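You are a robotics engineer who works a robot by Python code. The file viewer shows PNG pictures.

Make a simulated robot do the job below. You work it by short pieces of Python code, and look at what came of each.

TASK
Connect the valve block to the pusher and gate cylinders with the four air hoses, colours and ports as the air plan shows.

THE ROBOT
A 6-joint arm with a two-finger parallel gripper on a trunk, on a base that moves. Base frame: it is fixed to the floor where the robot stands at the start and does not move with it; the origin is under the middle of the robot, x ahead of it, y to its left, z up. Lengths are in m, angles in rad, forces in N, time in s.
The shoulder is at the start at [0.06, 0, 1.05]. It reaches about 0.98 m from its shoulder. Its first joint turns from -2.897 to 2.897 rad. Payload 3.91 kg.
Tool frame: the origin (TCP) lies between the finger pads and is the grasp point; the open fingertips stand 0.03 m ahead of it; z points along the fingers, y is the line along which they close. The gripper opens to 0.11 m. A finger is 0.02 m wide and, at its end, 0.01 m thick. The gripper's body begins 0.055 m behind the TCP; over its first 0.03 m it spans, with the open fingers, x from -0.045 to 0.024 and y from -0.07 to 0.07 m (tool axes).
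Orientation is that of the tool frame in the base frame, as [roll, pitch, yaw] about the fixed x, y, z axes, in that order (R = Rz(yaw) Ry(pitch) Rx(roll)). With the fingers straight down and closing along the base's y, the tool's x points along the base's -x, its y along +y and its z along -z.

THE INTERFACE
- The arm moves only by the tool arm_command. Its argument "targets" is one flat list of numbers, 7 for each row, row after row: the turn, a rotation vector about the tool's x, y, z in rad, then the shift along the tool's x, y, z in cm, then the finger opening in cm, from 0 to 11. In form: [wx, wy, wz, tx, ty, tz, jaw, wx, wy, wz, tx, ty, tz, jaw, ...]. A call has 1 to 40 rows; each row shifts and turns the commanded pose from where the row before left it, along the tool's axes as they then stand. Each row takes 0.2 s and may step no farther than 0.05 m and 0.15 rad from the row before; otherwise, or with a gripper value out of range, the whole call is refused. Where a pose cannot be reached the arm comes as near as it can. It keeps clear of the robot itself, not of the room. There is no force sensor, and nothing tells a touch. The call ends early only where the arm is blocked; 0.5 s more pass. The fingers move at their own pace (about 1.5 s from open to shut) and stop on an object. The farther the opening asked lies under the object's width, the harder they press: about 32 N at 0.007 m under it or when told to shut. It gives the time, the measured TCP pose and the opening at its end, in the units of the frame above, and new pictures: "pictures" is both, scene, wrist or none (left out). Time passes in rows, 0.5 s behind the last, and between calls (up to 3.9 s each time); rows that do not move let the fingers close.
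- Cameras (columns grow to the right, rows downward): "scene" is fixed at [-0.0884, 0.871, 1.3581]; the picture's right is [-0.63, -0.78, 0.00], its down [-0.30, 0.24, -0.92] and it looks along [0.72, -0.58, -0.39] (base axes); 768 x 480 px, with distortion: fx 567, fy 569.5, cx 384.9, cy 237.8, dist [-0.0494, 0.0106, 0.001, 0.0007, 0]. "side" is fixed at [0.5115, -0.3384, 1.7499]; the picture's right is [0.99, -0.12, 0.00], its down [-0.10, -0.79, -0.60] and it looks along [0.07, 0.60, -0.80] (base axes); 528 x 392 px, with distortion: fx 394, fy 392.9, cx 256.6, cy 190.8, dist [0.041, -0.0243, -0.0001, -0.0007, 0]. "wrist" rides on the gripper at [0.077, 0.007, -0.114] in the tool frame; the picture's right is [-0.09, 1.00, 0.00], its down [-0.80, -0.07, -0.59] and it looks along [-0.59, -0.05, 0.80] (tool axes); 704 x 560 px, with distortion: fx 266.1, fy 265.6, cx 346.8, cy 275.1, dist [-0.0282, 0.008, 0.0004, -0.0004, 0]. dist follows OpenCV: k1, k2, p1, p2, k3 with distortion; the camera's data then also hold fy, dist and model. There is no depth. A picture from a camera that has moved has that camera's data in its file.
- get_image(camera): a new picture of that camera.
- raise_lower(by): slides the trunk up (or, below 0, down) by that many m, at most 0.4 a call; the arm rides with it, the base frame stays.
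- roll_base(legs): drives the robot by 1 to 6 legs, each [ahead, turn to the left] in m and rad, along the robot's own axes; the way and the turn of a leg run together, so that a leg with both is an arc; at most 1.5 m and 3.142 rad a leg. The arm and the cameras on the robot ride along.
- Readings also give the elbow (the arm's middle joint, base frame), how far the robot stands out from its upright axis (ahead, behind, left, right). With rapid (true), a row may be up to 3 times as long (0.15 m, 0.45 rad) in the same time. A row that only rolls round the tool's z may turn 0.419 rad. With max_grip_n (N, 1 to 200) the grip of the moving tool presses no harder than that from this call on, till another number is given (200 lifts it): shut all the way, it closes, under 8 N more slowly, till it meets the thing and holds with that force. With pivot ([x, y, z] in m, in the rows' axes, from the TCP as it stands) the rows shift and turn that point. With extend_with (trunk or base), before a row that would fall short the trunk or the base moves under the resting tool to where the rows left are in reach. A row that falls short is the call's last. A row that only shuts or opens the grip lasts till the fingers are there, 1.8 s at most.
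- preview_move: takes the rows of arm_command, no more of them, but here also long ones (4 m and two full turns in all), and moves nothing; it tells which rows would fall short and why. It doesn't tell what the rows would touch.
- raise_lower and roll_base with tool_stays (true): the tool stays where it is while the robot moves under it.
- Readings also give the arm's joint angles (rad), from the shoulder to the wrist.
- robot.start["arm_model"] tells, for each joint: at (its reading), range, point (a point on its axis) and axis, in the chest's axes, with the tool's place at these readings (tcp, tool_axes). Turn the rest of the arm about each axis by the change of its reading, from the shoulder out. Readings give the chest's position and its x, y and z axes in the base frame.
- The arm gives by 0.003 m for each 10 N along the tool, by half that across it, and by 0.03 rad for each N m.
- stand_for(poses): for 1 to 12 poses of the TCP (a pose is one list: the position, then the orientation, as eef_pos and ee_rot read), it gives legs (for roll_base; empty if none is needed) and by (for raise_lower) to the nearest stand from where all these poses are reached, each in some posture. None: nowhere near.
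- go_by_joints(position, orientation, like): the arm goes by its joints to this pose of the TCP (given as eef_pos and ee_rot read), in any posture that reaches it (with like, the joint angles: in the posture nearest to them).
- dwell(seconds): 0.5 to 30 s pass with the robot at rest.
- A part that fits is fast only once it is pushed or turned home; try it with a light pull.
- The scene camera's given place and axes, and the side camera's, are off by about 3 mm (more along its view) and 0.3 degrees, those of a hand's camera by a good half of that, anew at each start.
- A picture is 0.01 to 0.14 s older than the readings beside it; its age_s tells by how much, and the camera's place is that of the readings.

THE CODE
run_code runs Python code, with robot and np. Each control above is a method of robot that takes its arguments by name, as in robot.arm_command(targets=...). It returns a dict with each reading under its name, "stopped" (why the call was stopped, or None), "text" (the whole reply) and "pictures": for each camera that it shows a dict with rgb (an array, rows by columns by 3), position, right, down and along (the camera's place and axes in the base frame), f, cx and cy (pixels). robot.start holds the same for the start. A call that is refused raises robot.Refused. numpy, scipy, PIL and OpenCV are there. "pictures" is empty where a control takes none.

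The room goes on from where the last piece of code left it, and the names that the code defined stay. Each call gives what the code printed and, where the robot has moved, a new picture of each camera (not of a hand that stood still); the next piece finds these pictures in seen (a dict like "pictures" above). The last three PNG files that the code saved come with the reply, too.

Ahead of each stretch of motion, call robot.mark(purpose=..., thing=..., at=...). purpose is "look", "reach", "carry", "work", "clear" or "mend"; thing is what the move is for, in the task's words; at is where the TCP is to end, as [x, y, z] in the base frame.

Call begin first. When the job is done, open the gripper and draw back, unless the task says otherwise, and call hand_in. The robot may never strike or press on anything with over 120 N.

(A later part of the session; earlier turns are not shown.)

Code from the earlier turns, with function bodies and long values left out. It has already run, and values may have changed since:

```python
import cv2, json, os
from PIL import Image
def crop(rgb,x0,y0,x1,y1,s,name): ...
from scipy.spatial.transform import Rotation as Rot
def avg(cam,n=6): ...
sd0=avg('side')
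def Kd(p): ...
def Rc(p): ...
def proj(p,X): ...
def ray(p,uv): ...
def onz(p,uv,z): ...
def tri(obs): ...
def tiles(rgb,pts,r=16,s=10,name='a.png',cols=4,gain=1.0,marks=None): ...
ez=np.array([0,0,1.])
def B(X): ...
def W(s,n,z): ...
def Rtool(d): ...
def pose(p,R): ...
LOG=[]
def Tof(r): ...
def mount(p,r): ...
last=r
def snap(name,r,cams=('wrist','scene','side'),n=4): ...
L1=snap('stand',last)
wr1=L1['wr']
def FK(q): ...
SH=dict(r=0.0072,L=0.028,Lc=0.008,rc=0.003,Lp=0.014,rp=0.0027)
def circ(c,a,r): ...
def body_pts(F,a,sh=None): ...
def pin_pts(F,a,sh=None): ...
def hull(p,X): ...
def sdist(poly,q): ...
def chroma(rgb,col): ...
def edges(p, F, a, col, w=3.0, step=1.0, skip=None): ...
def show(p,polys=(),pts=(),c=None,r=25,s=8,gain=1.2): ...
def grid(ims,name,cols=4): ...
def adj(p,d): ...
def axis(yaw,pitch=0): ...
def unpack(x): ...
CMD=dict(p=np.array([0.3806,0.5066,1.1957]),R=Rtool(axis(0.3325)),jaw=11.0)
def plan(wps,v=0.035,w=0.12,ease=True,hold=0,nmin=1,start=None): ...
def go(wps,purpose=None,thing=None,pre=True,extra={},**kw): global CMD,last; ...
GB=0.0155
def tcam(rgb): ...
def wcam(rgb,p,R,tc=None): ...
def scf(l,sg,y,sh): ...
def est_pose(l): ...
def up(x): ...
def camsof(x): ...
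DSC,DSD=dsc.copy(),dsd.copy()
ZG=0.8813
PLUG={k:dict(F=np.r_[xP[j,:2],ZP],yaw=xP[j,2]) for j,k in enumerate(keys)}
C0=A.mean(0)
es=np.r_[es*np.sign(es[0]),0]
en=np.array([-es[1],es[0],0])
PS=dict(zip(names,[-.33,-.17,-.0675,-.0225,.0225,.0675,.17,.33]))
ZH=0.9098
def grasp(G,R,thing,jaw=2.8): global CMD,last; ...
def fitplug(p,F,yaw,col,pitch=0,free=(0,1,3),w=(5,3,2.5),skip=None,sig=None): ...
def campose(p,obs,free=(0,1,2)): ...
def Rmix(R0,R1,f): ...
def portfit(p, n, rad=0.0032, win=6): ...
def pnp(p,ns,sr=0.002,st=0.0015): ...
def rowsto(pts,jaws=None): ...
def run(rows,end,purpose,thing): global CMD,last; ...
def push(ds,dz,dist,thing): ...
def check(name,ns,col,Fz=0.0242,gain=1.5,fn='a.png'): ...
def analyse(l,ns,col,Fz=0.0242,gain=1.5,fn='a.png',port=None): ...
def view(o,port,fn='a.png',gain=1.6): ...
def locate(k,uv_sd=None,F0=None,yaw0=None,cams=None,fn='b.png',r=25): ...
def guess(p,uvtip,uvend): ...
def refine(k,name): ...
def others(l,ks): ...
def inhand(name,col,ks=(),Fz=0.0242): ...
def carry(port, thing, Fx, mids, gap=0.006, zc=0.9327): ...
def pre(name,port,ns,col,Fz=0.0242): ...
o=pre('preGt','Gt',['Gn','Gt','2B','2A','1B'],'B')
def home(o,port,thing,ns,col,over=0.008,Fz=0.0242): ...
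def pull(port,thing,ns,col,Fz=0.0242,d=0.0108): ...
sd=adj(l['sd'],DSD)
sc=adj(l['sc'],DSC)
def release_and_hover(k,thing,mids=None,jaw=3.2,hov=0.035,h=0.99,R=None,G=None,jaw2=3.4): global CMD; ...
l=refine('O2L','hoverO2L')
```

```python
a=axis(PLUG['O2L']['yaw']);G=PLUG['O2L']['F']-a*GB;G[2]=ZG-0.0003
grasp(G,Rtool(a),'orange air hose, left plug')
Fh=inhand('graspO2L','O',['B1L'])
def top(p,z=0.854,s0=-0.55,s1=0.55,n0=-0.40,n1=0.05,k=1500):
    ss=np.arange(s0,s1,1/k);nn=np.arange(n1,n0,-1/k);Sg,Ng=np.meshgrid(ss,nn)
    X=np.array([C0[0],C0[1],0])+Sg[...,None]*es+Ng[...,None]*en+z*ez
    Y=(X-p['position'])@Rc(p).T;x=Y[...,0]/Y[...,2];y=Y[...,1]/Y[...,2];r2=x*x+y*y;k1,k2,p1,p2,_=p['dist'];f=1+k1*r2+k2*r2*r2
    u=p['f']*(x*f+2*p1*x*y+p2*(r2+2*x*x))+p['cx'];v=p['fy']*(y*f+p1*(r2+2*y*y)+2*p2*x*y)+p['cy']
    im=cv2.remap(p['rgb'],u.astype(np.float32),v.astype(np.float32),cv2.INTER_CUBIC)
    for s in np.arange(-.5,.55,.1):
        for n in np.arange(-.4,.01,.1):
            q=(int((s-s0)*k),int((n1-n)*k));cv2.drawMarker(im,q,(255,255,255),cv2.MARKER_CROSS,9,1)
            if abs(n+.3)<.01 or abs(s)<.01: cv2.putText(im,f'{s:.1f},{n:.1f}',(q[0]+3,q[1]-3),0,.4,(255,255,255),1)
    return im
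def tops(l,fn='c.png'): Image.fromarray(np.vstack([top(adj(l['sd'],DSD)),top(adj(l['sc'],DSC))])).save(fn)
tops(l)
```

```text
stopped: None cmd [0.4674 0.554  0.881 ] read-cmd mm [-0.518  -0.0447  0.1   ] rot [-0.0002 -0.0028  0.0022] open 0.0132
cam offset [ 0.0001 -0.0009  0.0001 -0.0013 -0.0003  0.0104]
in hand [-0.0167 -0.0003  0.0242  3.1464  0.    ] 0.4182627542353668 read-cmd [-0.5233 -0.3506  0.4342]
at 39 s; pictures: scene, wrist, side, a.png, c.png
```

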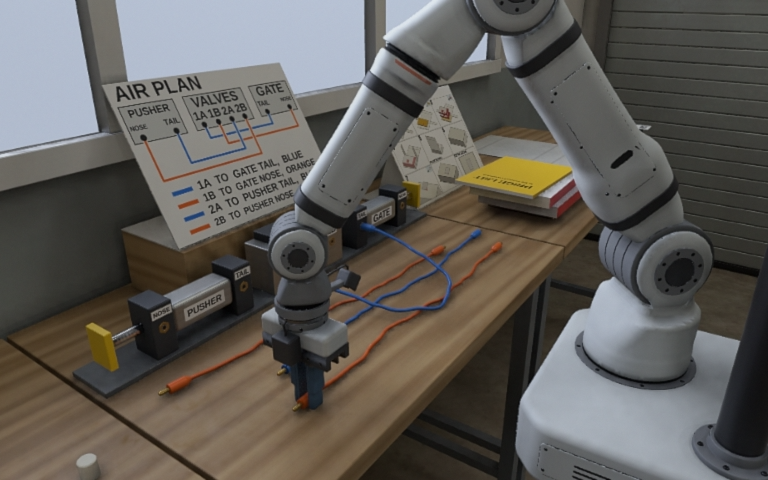

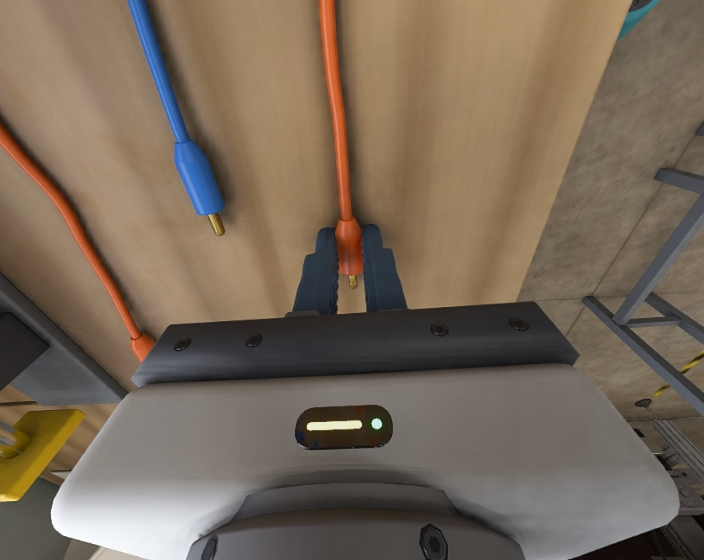

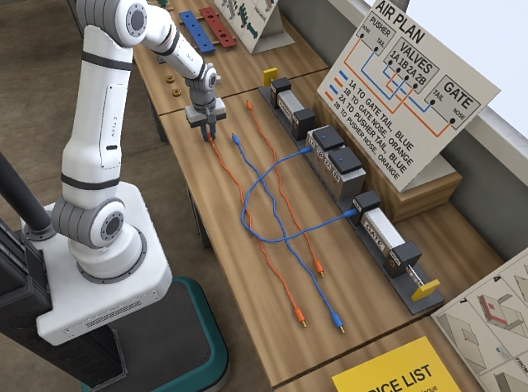

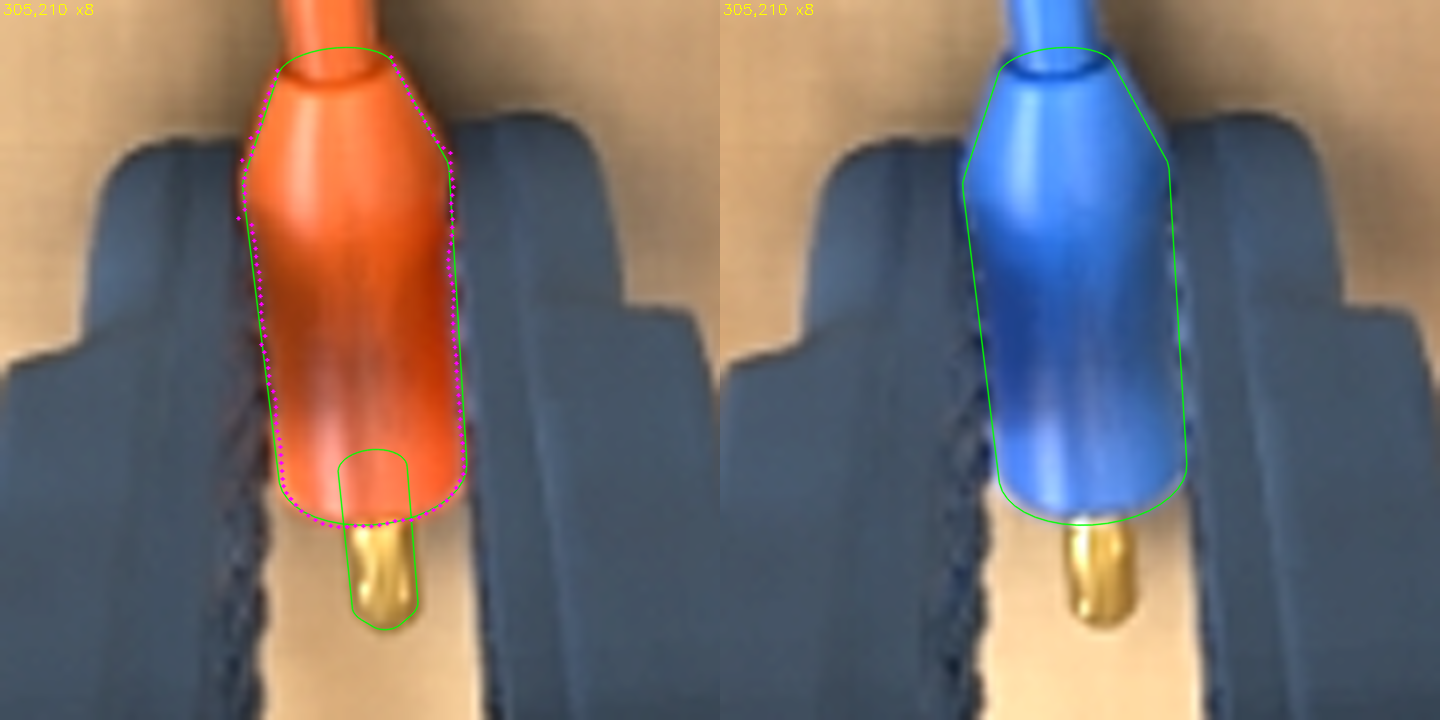

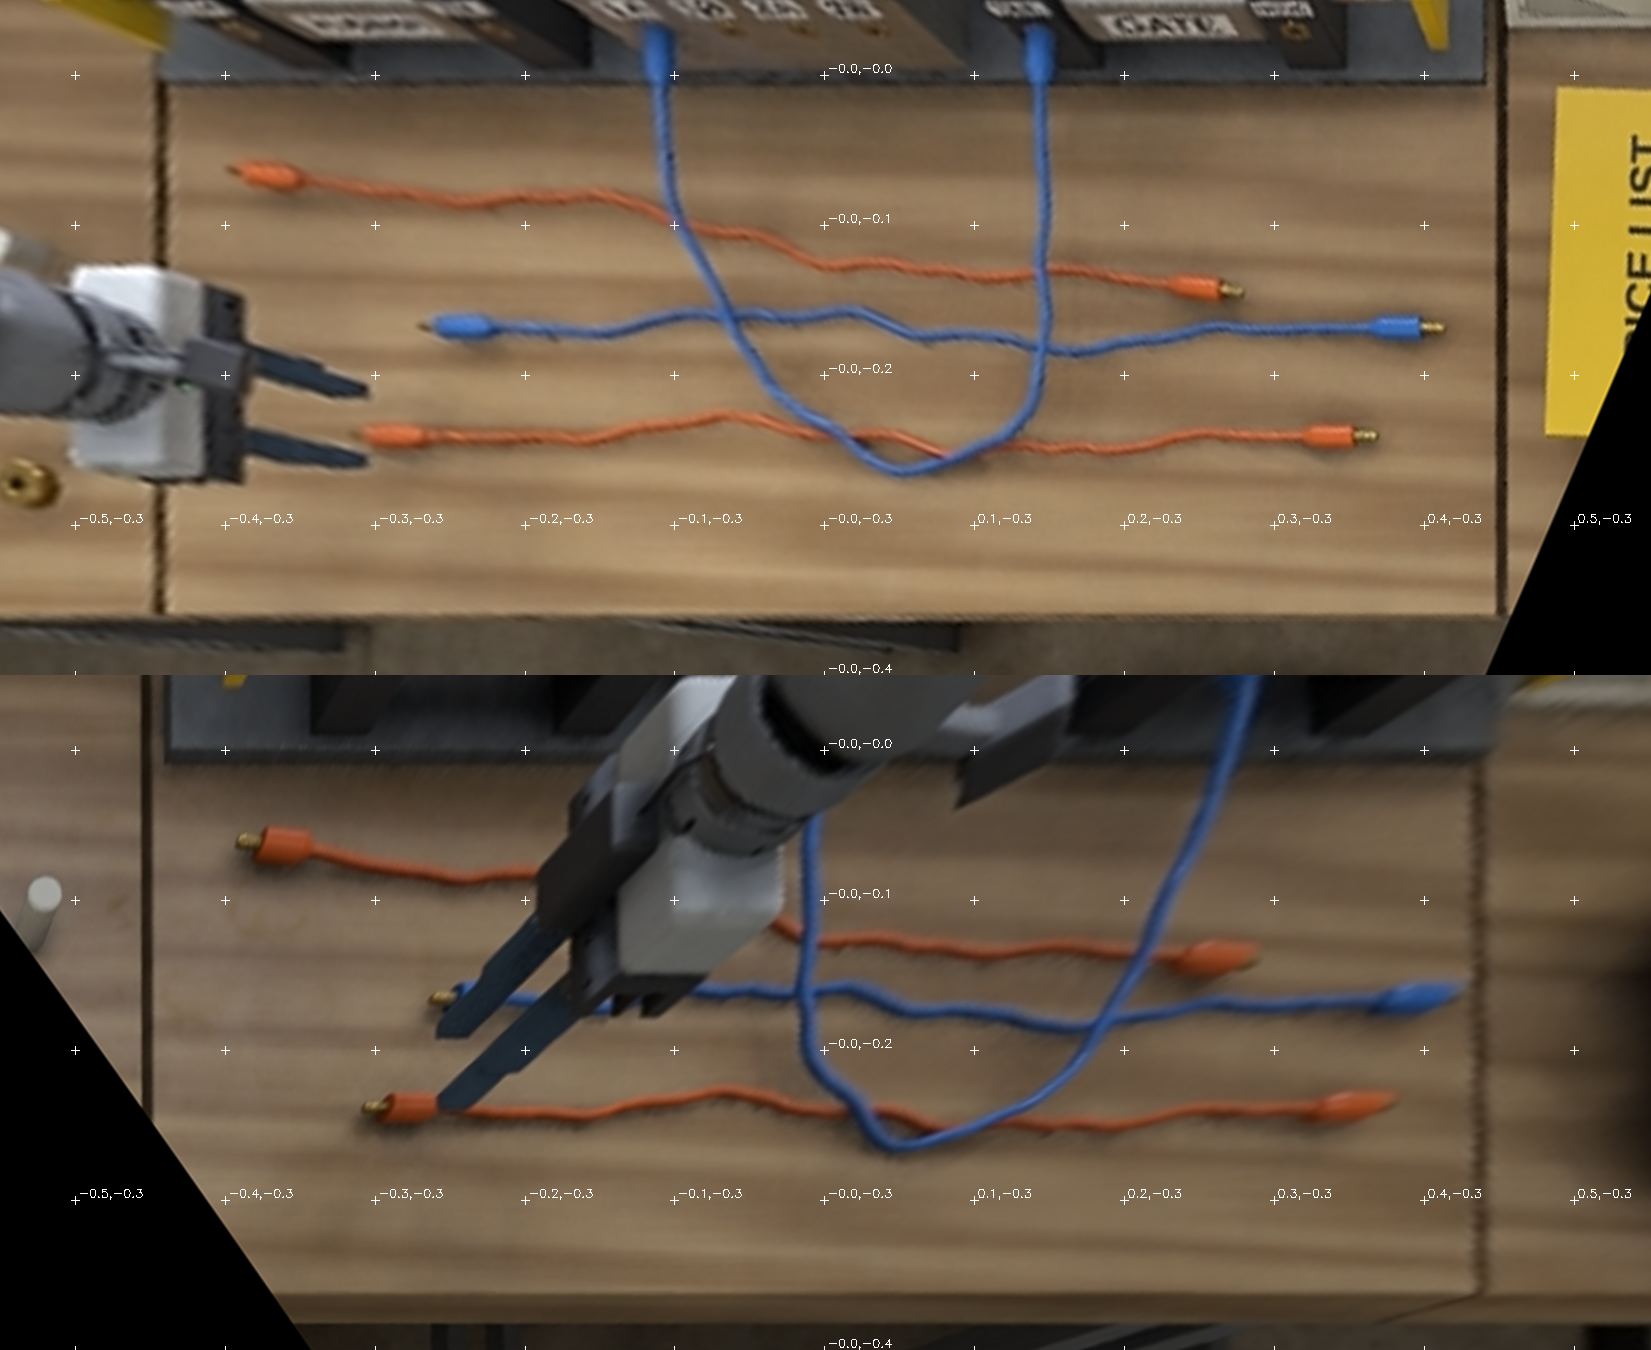

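```python
r=carry('1B','orange air hose to valve port 1B',Fh[0],[(-0.18,-0.16,0.97,0.5),(-0.05,-0.085,0.972,0.95)])
o=pre('pre1B','1B',['2B','2A','1B','Pt'],'O')
```

```text
preview: every row is in reach
18 rows; stopped: None t 42.7 cmd [0.7362 0.3647 0.9327] read-cmd mm [0.3334 0.1098 0.2   ] rot [-0.0029 -0.0029  0.0007] open 0.0132 q [-0.047, 0.606, 0.0, 1.698, -0.003, 0.836, 0.093] chest z 1.0495
plug in hand [-0.0165 -0.0001  0.0242  3.1377  0.    ] 0.44 | pnp res [-0.12  0.04  0.02  0.01  0.18 -0.02 -0.06 -0.04] tool rot about s,n,z [ 0.0021 -0.005   0.0014]
tool [-0.0227 -0.0373  0.9329] cmd [-0.0225 -0.0367  0.9327] read [-0.0215 -0.0365  0.9332]
plug face [-0.0225 -0.0207  0.9087] pin tip [-0.0225 -0.0057  0.9087]
tip error mm s,n,z [-0.0775 -5.7013 -1.0694]
at 43 s; pictures: scene, wrist, side, a.png
```

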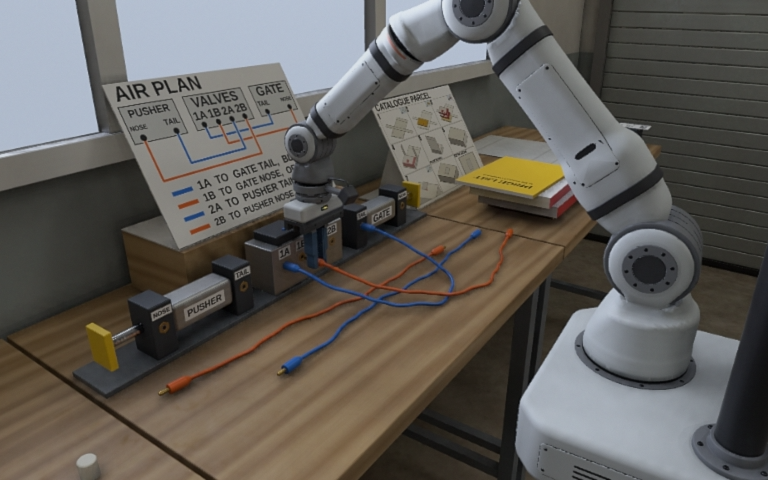

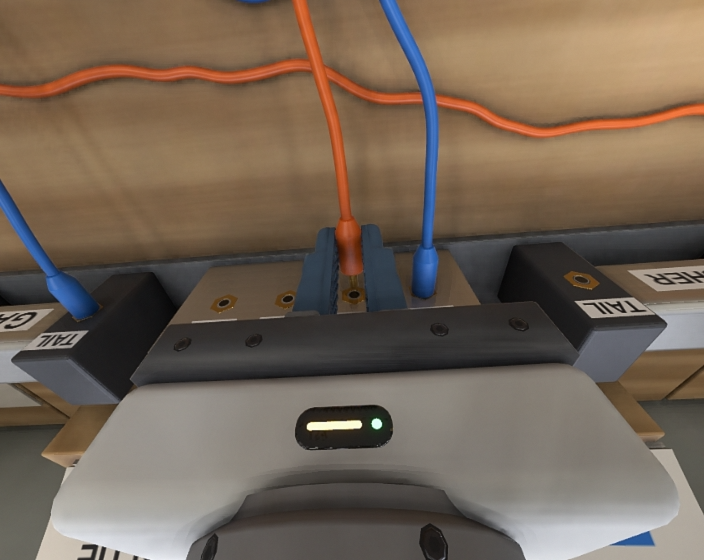

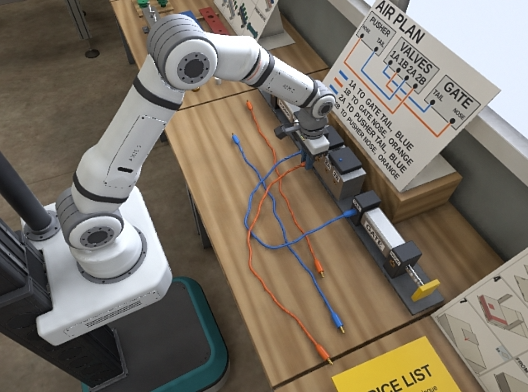

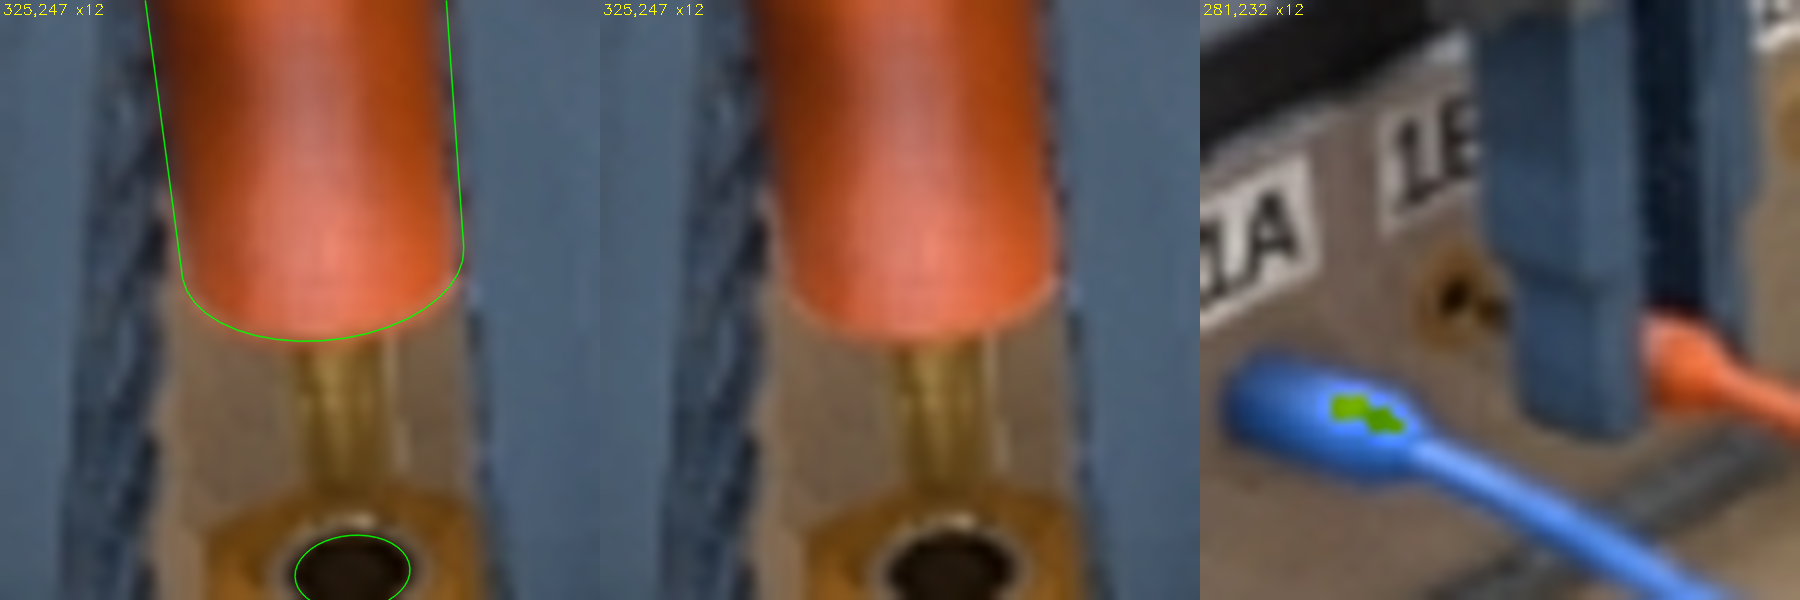

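```python
def view(o,port,fn='a.png',gain=1.6):
    l=o['l'];pt=tcam(l['wr']['rgb']);pp=o['cam'];sc=adj(l['sc'],DSC);c=W(PS[port],0,ZH)
    grid([show(pt,[hull(pt,body_pts(o['F'],o['a'])),proj(pp,circ(c,en,0.0032))],[],(350,277),r=25,s=12,gain=gain),show(pt,[],[],(350,277),r=25,s=12,gain=gain),show(sc,[],[],proj(sc,c-en*.01)[0],r=25,s=12,gain=1.8)],fn,3)
o['err'][2]=-0.0007
o2=home(o,'1B','orange air hose into valve port 1B',['2B','2A','Pt'],'O',Fz=0.0238)
```

```text
stopped: None t 44.8 cmd [-0.0224 -0.0075  0.9334] read-cmd s,n,z mm [ 0.1 -6.5 -0.4] rot [-0.0093  0.015   0.0028] open 0.0132
plug in hand [-0.0162 -0.0003  0.0238  3.1486  0.    ] 0.59 | pnp res [-0.19  0.01  0.22 -0.05 -0.03  0.02] tool rot about s,n,z [-0.0165 -0.0043  0.0015]
tool [-0.0224 -0.0154  0.9336] cmd [-0.0224 -0.0075  0.9334] read [-0.0218 -0.014   0.9339]
plug face [-0.022   0.0004  0.9095] pin tip [-0.0219  0.0154  0.9093]
at 45 s; pictures: scene, wrist, side, a.png
```

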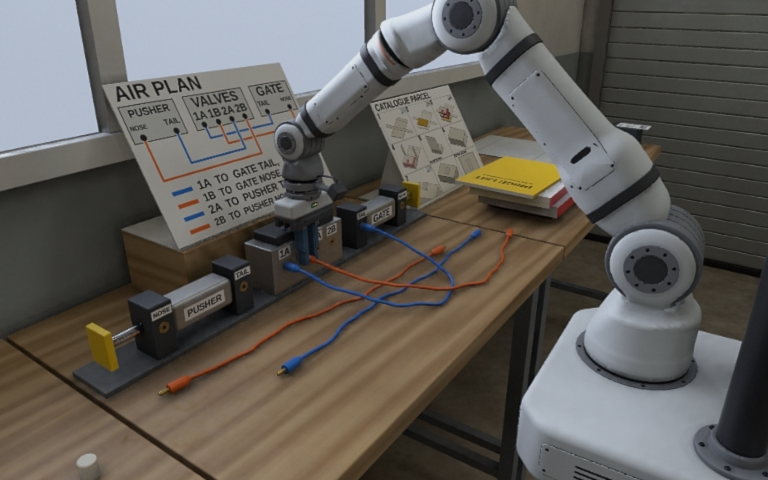

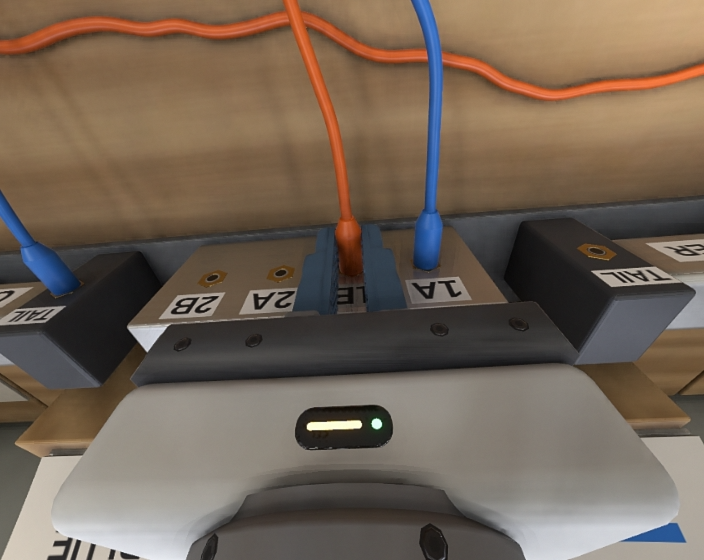

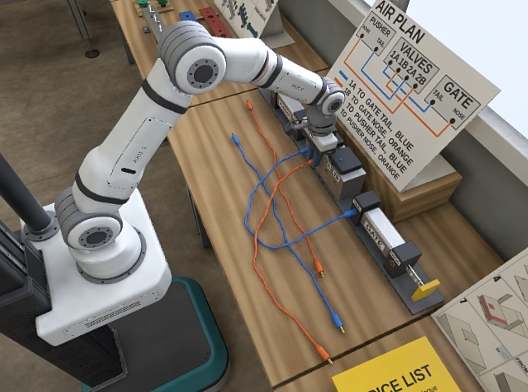

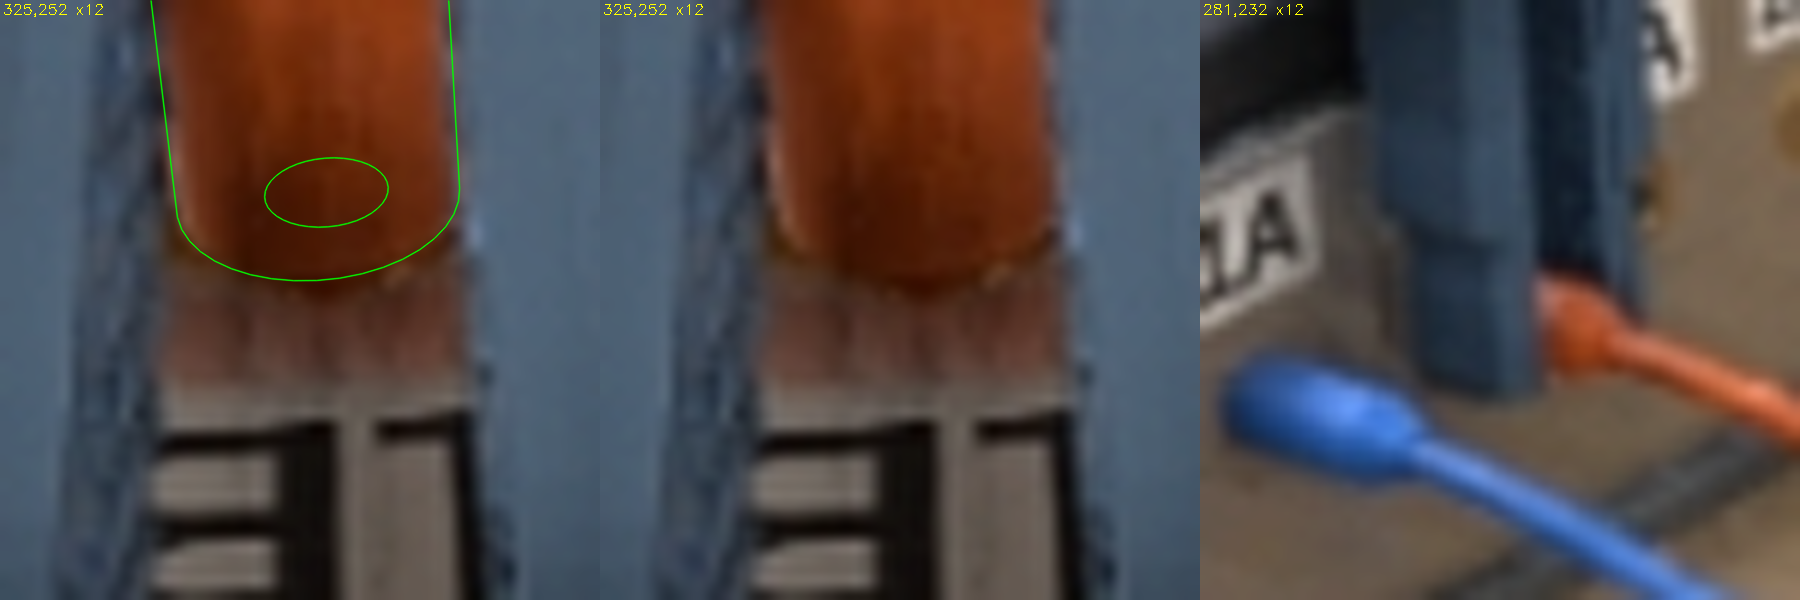

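```python
o3=pull('1B','orange air hose in valve port 1B',['2B','2A','Pt'],'O',Fz=0.0238)
l=LOG[-1];tops(l)
```

```text
stopped: None t 45.7 cmd [-0.0224 -0.0183  0.9334] read-cmd s,n,z mm [ 0.   3.8 -0.9] rot [-0.0023 -0.0049  0.0017] open 0.0132
plug in hand [-0.0162 -0.0003  0.0238  3.1494  0.    ] 0.61 | pnp res [-0.11  0.02  0.13 -0.02 -0.02 -0.01] tool rot about s,n,z [ 0.0035 -0.0042  0.0008]
tool [-0.0224 -0.0158  0.933 ] cmd [-0.0224 -0.0183  0.9334] read [-0.0215 -0.0144  0.9331]
plug face [-0.022   0.0005  0.9093] pin tip [-0.0219  0.0155  0.9093]
at 46 s; pictures: scene, wrist, side, a.png, c.png
```

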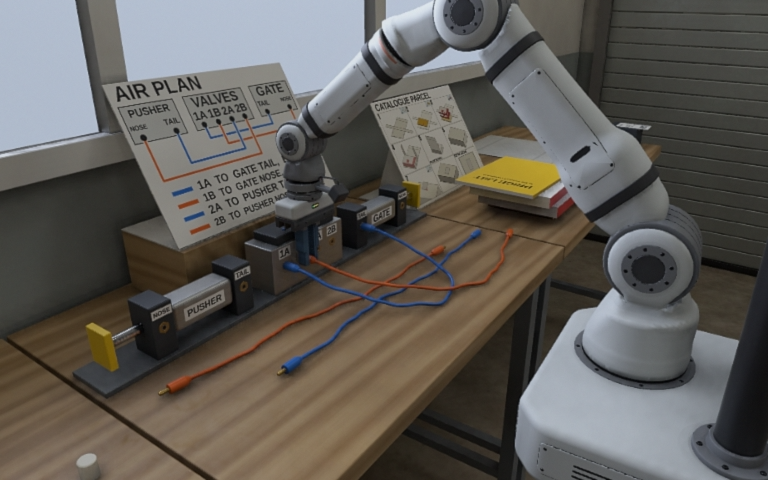

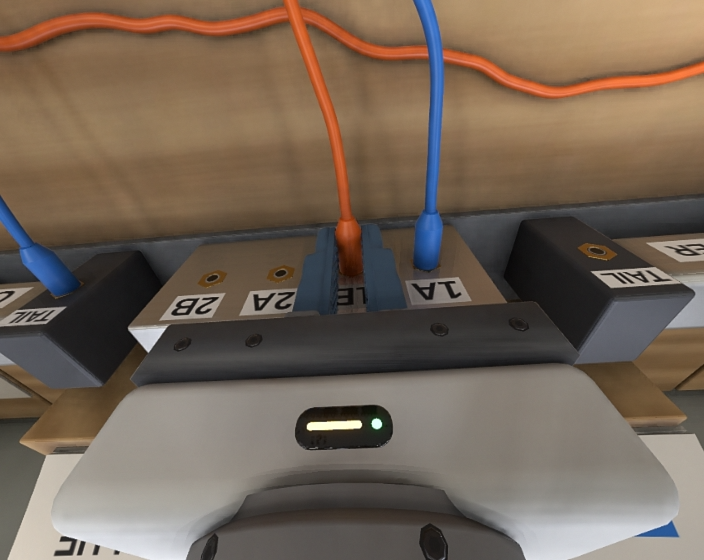

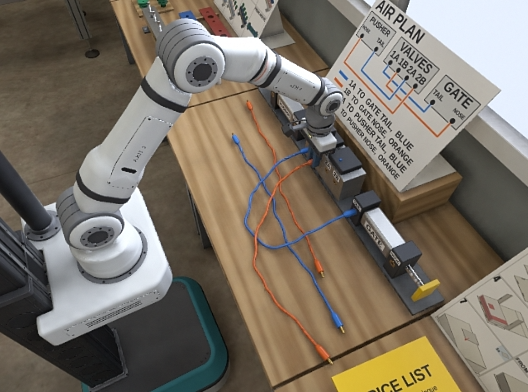

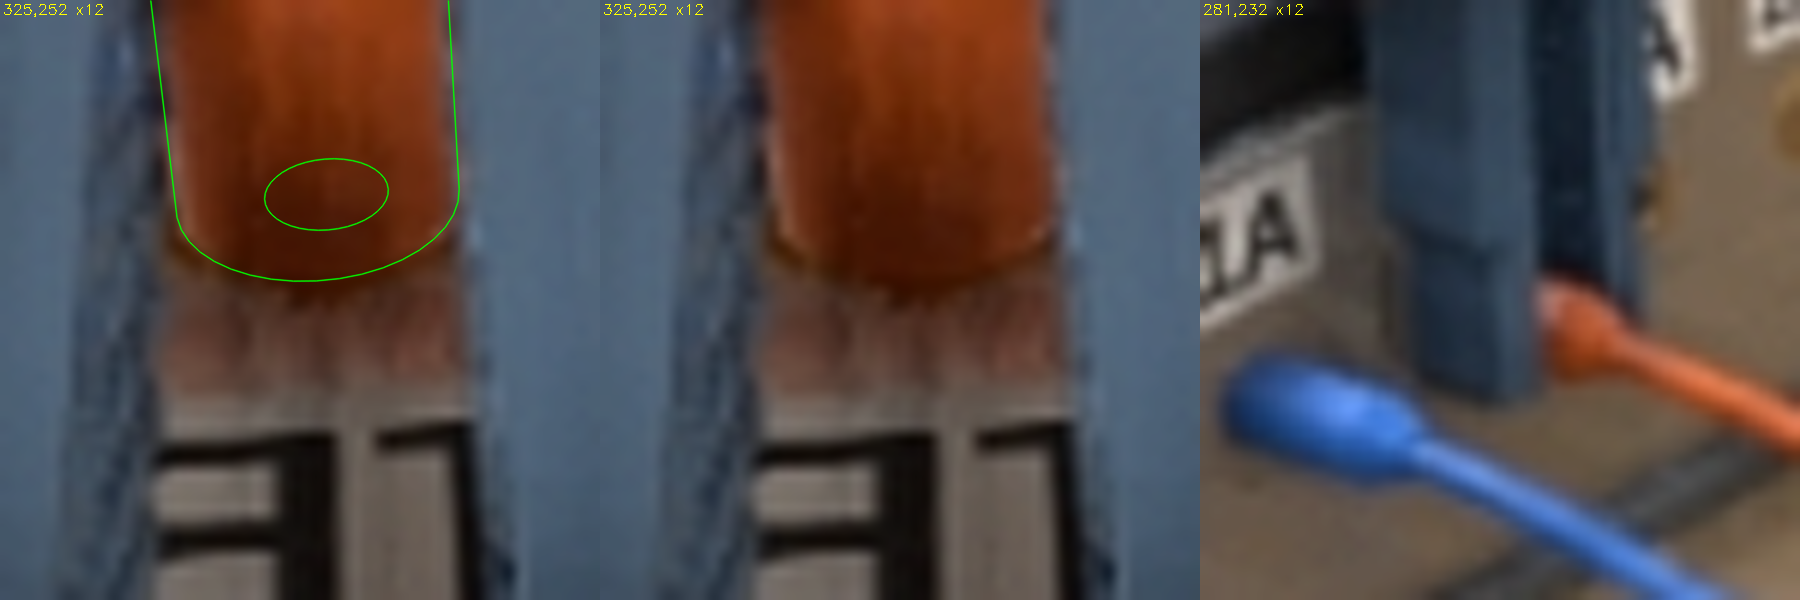

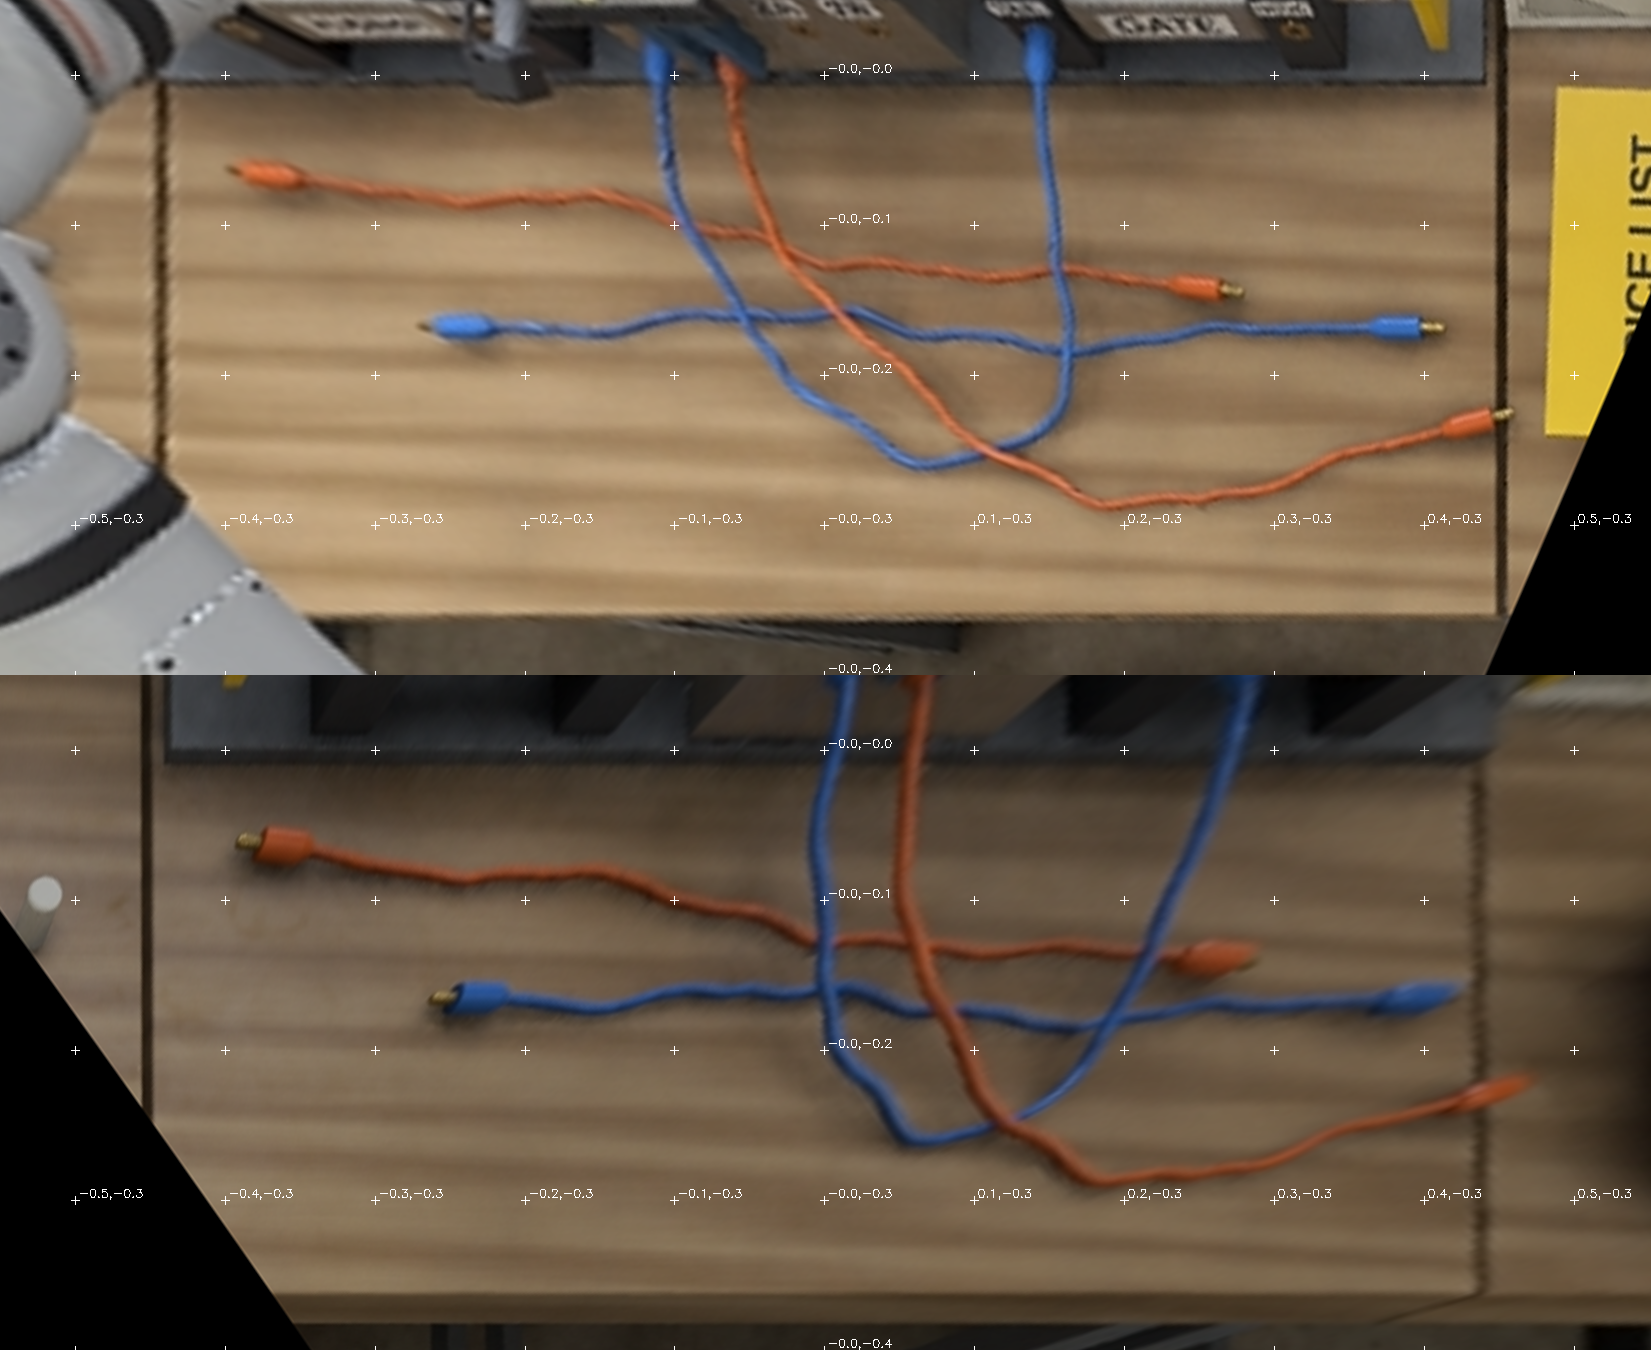

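```python
p1=wcam(wr1['rgb'],*est_pose(L1));sdc=adj(sd0,DSD)
Image.fromarray(np.vstack([top(p1,z=0.853,s0=-0.8,s1=0.0,k=1600),top(sdc,z=0.853,s0=-0.8,s1=0.0,k=1600)])).save('c.png')
for a_,b_ in [((511,179),(176,92)),((559,177),(170,79)),((499,215),(195,87)),((543,214),(188,74)),((531,258),(218,77))]:
    X,e=tri([(p1,a_),(sdc,b_)]);print(B(X),e)
print(B(onz(sdc,(210,64),0.868)))
import importlib.util;print(importlib.util.find_spec('mujoco'),importlib.util.find_spec('numba'))
```

```text
[-0.5294 -0.2733  0.8581] [array([-0.02, -0.26]), array([ 0.09, -0.08])]
[-0.6144 -0.2715  0.8522] [array([-0., -0.]), array([ 0., -0.])]
[-0.5298 -0.2059  0.8562] [array([0.19, 0.8 ]), array([-0.28,  0.33])]
[-0.6106 -0.2053  0.8558] [array([0.13, 0.45]), array([-0.14,  0.19])]
[-0.6787 -0.0666  0.7699] [array([-3.  , -4.87]), array([ 1.28, -3.19])]
[-0.6191 -0.1162  0.868 ]
at 46 s; pictures: c.png
```

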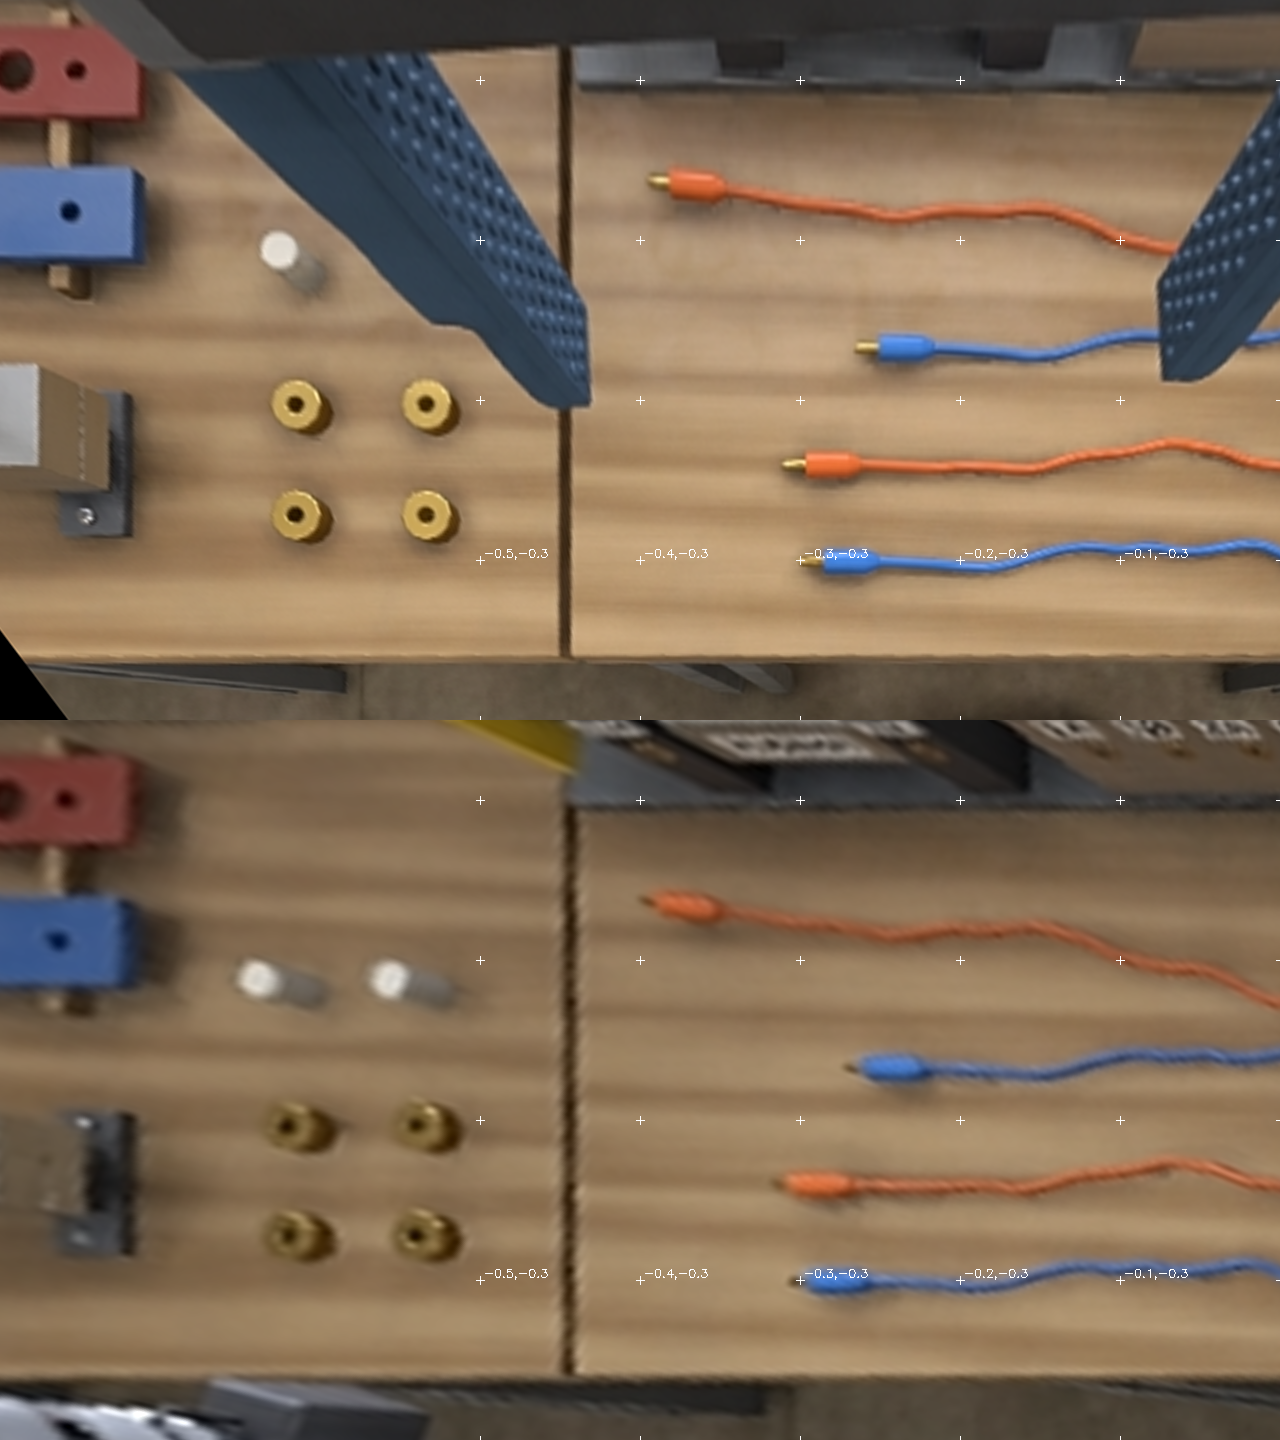

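```python
import time
from scipy.linalg import solveh_banded
from scipy.optimize import minimize
class Rod:
    # units: weight per metre = 1; bench coordinates (s,n,height above table); node 0,1 = held plug
    def __init__(s,pts,EI=1.3e-3,mu=0.4,wp=0.1,c=0.0,L=0.585,N=20):
        pts=np.array(pts,float);u=np.r_[0,np.cumsum(np.linalg.norm(np.diff(pts,axis=0),axis=1))]
        s.l=L/N;uu=np.linspace(0,u[-1],N+1);x=np.c_[np.interp(uu,u,pts[:,0]),np.interp(uu,u,pts[:,1]),np.full(N+1,.003)]
        t0=(x[0]-x[1])/np.linalg.norm(x[0]-x[1]);t1=(x[-1]-x[-2])/np.linalg.norm(x[-1]-x[-2])
        s.x=np.vstack([x[0]+t0*s.l,x,x[-1]+t1*s.l]);s.l=u[-1]/N if L is None else s.l
        n=len(s.x);s.w=np.full(n,s.l);s.w[-2:]=[s.l/2+wp/2,wp/2];s.r=np.full(n,.003);s.r[-2:]=.0075;s.x[-2:,2]=.0075
        s.EI,s.mu,s.c=EI,mu,c;s.N=s.w.copy()
        D2=np.diff(np.eye(n),2,axis=0);k=np.full(n-2,EI/s.l**3);k[0]*=2;k[-1]*=2;s.K=D2.T@(k[:,None]*D2);s.lam=np.zeros(n-1)
    def step(s,p,a,dt=0.05):
        x0=s.x.copy();x=s.x.copy();x[0]=p+a*s.l;x[1]=p;n=len(x);ks=3e3;kf=3e2;eps=2e-4;cv=s.c/dt
        K3=np.kron(s.K*(1+cv),np.eye(3))
        def En(x):
            e=np.linalg.norm(np.diff(x,axis=0),axis=1)-s.l;d=x-x0;pen=np.minimum(x[:,2]-s.r,0)
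            return .5*np.sum(x*(s.K@x))+.5*cv*np.sum(d*(s.K@d))+.5*ks*e@e+s.w@x[:,2]+.5*kf*pen@pen+s.mu*s.N@np.sqrt((d[:,:2]**2).sum(1)+eps**2)+.5*.3*np.sum(d*d)
        for it in range(25):
            d=x-x0;g=s.K@x+cv*s.K@d+.3*d;g[:,2]+=s.w;H=K3+.3*np.eye(3*n)
            e=np.diff(x,axis=0);le=np.linalg.norm(e,axis=1);t=e/le[:,None];f=ks*(le-s.l);g[1:]+=f[:,None]*t;g[:-1]-=f[:,None]*t
            Hb=ks*t[:,:,None]*t[:,None,:]+(np.maximum(f,0)/le)[:,None,None]*(np.eye(3)-t[:,:,None]*t[:,None,:])
            H4=H.reshape(n,3,n,3);i=np.arange(n-1)
            H4[i,:,i,:]+=Hb;H4[i+1,:,i+1,:]+=Hb;H4[i,:,i+1,:]-=Hb;H4[i+1,:,i,:]-=Hb
            pen=np.minimum(x[:,2]-s.r,0);g[:,2]+=kf*pen;j=np.arange(n);H4[j,2,j,2]+=kf*(pen<0)
            m=s.mu*s.N/np.sqrt((d[:,:2]**2).sum(1)+eps**2);g[:,:2]+=m[:,None]*d[:,:2];H4[j,0,j,0]+=m;H4[j,1,j,1]+=m
            dx=np.zeros((n,3));dx[2:]=-np.linalg.solve(H[6:,6:],g.ravel()[6:]).reshape(-1,3);E0=En(x);al=1
            while En(x+al*dx)>E0 and al>1e-3: al/=2
            x=x+al*dx
            if it>3: s.N=.7*s.N+.3*np.minimum(-kf*np.minimum(x[:,2]-s.r,0),.5)
            if np.abs(dx).max()<2e-5: break
        s.x=x
def plugpath(wps,start,v=0.03,sub=4):
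    rows,end,path=plan(wps,v=v,start=start);R=start['R'];out=[(start['p'],R)]
    for r_,p in zip(rows,path): R=R@Rot.from_rotvec(r_[:3]).as_matrix();out.append((p,R))
    P=np.array([B(p+R@np.array([0.018,0,0.024]))-[0,0,.85] for p,R in out]);A=np.array([[-R[:,0]@es,-R[:,0]@en,-R[2,0]] for p,R in out])
    t=np.arange(len(P));tt=np.arange(1/sub,t[-1]+1e-6,1/sub)
    P=np.array([np.interp(tt,t,P[:,i]) for i in range(3)]).T;A=np.array([np.interp(tt,t,A[:,i]) for i in range(3)]).T
    return P,A/np.linalg.norm(A,axis=1)[:,None]
def sim(pts,path,settle=20,**kw):
    r=Rod(pts,**kw);P,A=path
    for i in range(5): r.step(np.r_[pts[0],.0075],A[0])
    tr=[]
    for p,a in zip(P,A): r.step(p,a);tr.append(r.x.copy())
    for i in range(settle): r.step(P[-1],A[-1])
    return r.x,tr
Rl=Rtool(-es)
def st(s,n,R=Rl): return dict(p=W(s,n,ZG),R=R,jaw=0)
def wp(s,n,z,deg): return (W(s,n,z),Rtool(es*np.cos(np.radians(deg))+en*np.sin(np.radians(deg))),0)
pB2=plugpath([wp(-.261,-.302,.921,178),wp(-.178,-.196,.975,139.5),wp(-.0675,-.062,.949,90),wp(-.0675,-.037,.934,90)],st(-.269,-.302))
pO2=plugpath([wp(-.276,-.238,.916,178),wp(-.18,-.16,.97,135),wp(-.05,-.085,.972,94.5),wp(-.0225,-.057,.945,90),wp(-.0225,-.037,.933,90)],st(-.28,-.241))
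hB2=[(-.251,-.302),(-.17,-.305),(-.12,-.292),(-.02,-.292),(.05,-.31),(.15,-.305),(.2,-.295),(.26,-.302),(.33,-.302)]
hO2=[(-.262,-.241),(-.16,-.243),(-.07,-.228),(0,-.24),(.05,-.24),(.08,-.253),(.19,-.251),(.26,-.24),(.319,-.241)]
print('seen: B2 rear (0.370,-0.303); O2 rear (0.412,-0.236), deepest n -0.287')
t0=time.time()
for EI,mu,wp_,c in [(1.3e-3,.4,.1,0),(1.3e-3,.2,.1,0),(1.3e-3,.4,.1,.3),(3e-3,.4,.1,0),(1.3e-3,.8,.05,.3),(1.3e-3,.8,.15,0)]:
    o_=[]
    for h_,p_ in((hB2,pB2),(hO2,pO2)):
        x,tr=sim(h_,p_,EI=EI,mu=mu,wp=wp_,c=c);o_+=[x[-2,:2],x[:,1].min().round(3),x[7,2].round(3)]
    print(EI,mu,wp_,c,*o_,round(time.time()-t0))
```

```text
seen: B2 rear (0.370,-0.303); O2 rear (0.412,-0.236), deepest n -0.287
0.0013 0.4 0.1 0 [ 0.3641 -0.3027] -0.314 0.01 [ 0.3714 -0.2387] -0.293 0.009 2
0.0013 0.2 0.1 0 [ 0.3724 -0.3058] -0.313 0.01 [ 0.3905 -0.238 ] -0.296 0.009 4
0.0013 0.4 0.1 0.3 [ 0.3656 -0.3019] -0.311 0.01 [ 0.3782 -0.2377] -0.284 0.009 5
0.003 0.4 0.1 0 [ 0.3754 -0.3058] -0.312 0.018 [ 0.392  -0.2375] -0.297 0.017 6
0.0013 0.8 0.05 0.3 [ 0.3577 -0.3007] -0.308 0.01 [ 0.359  -0.2424] -0.261 0.009 7
0.0013 0.8 0.15 0 [ 0.3487 -0.3018] -0.31 0.01 [ 0.3395 -0.2413] -0.269 0.009 8
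at 46 s; pictures: none, as the robot has not moved
```

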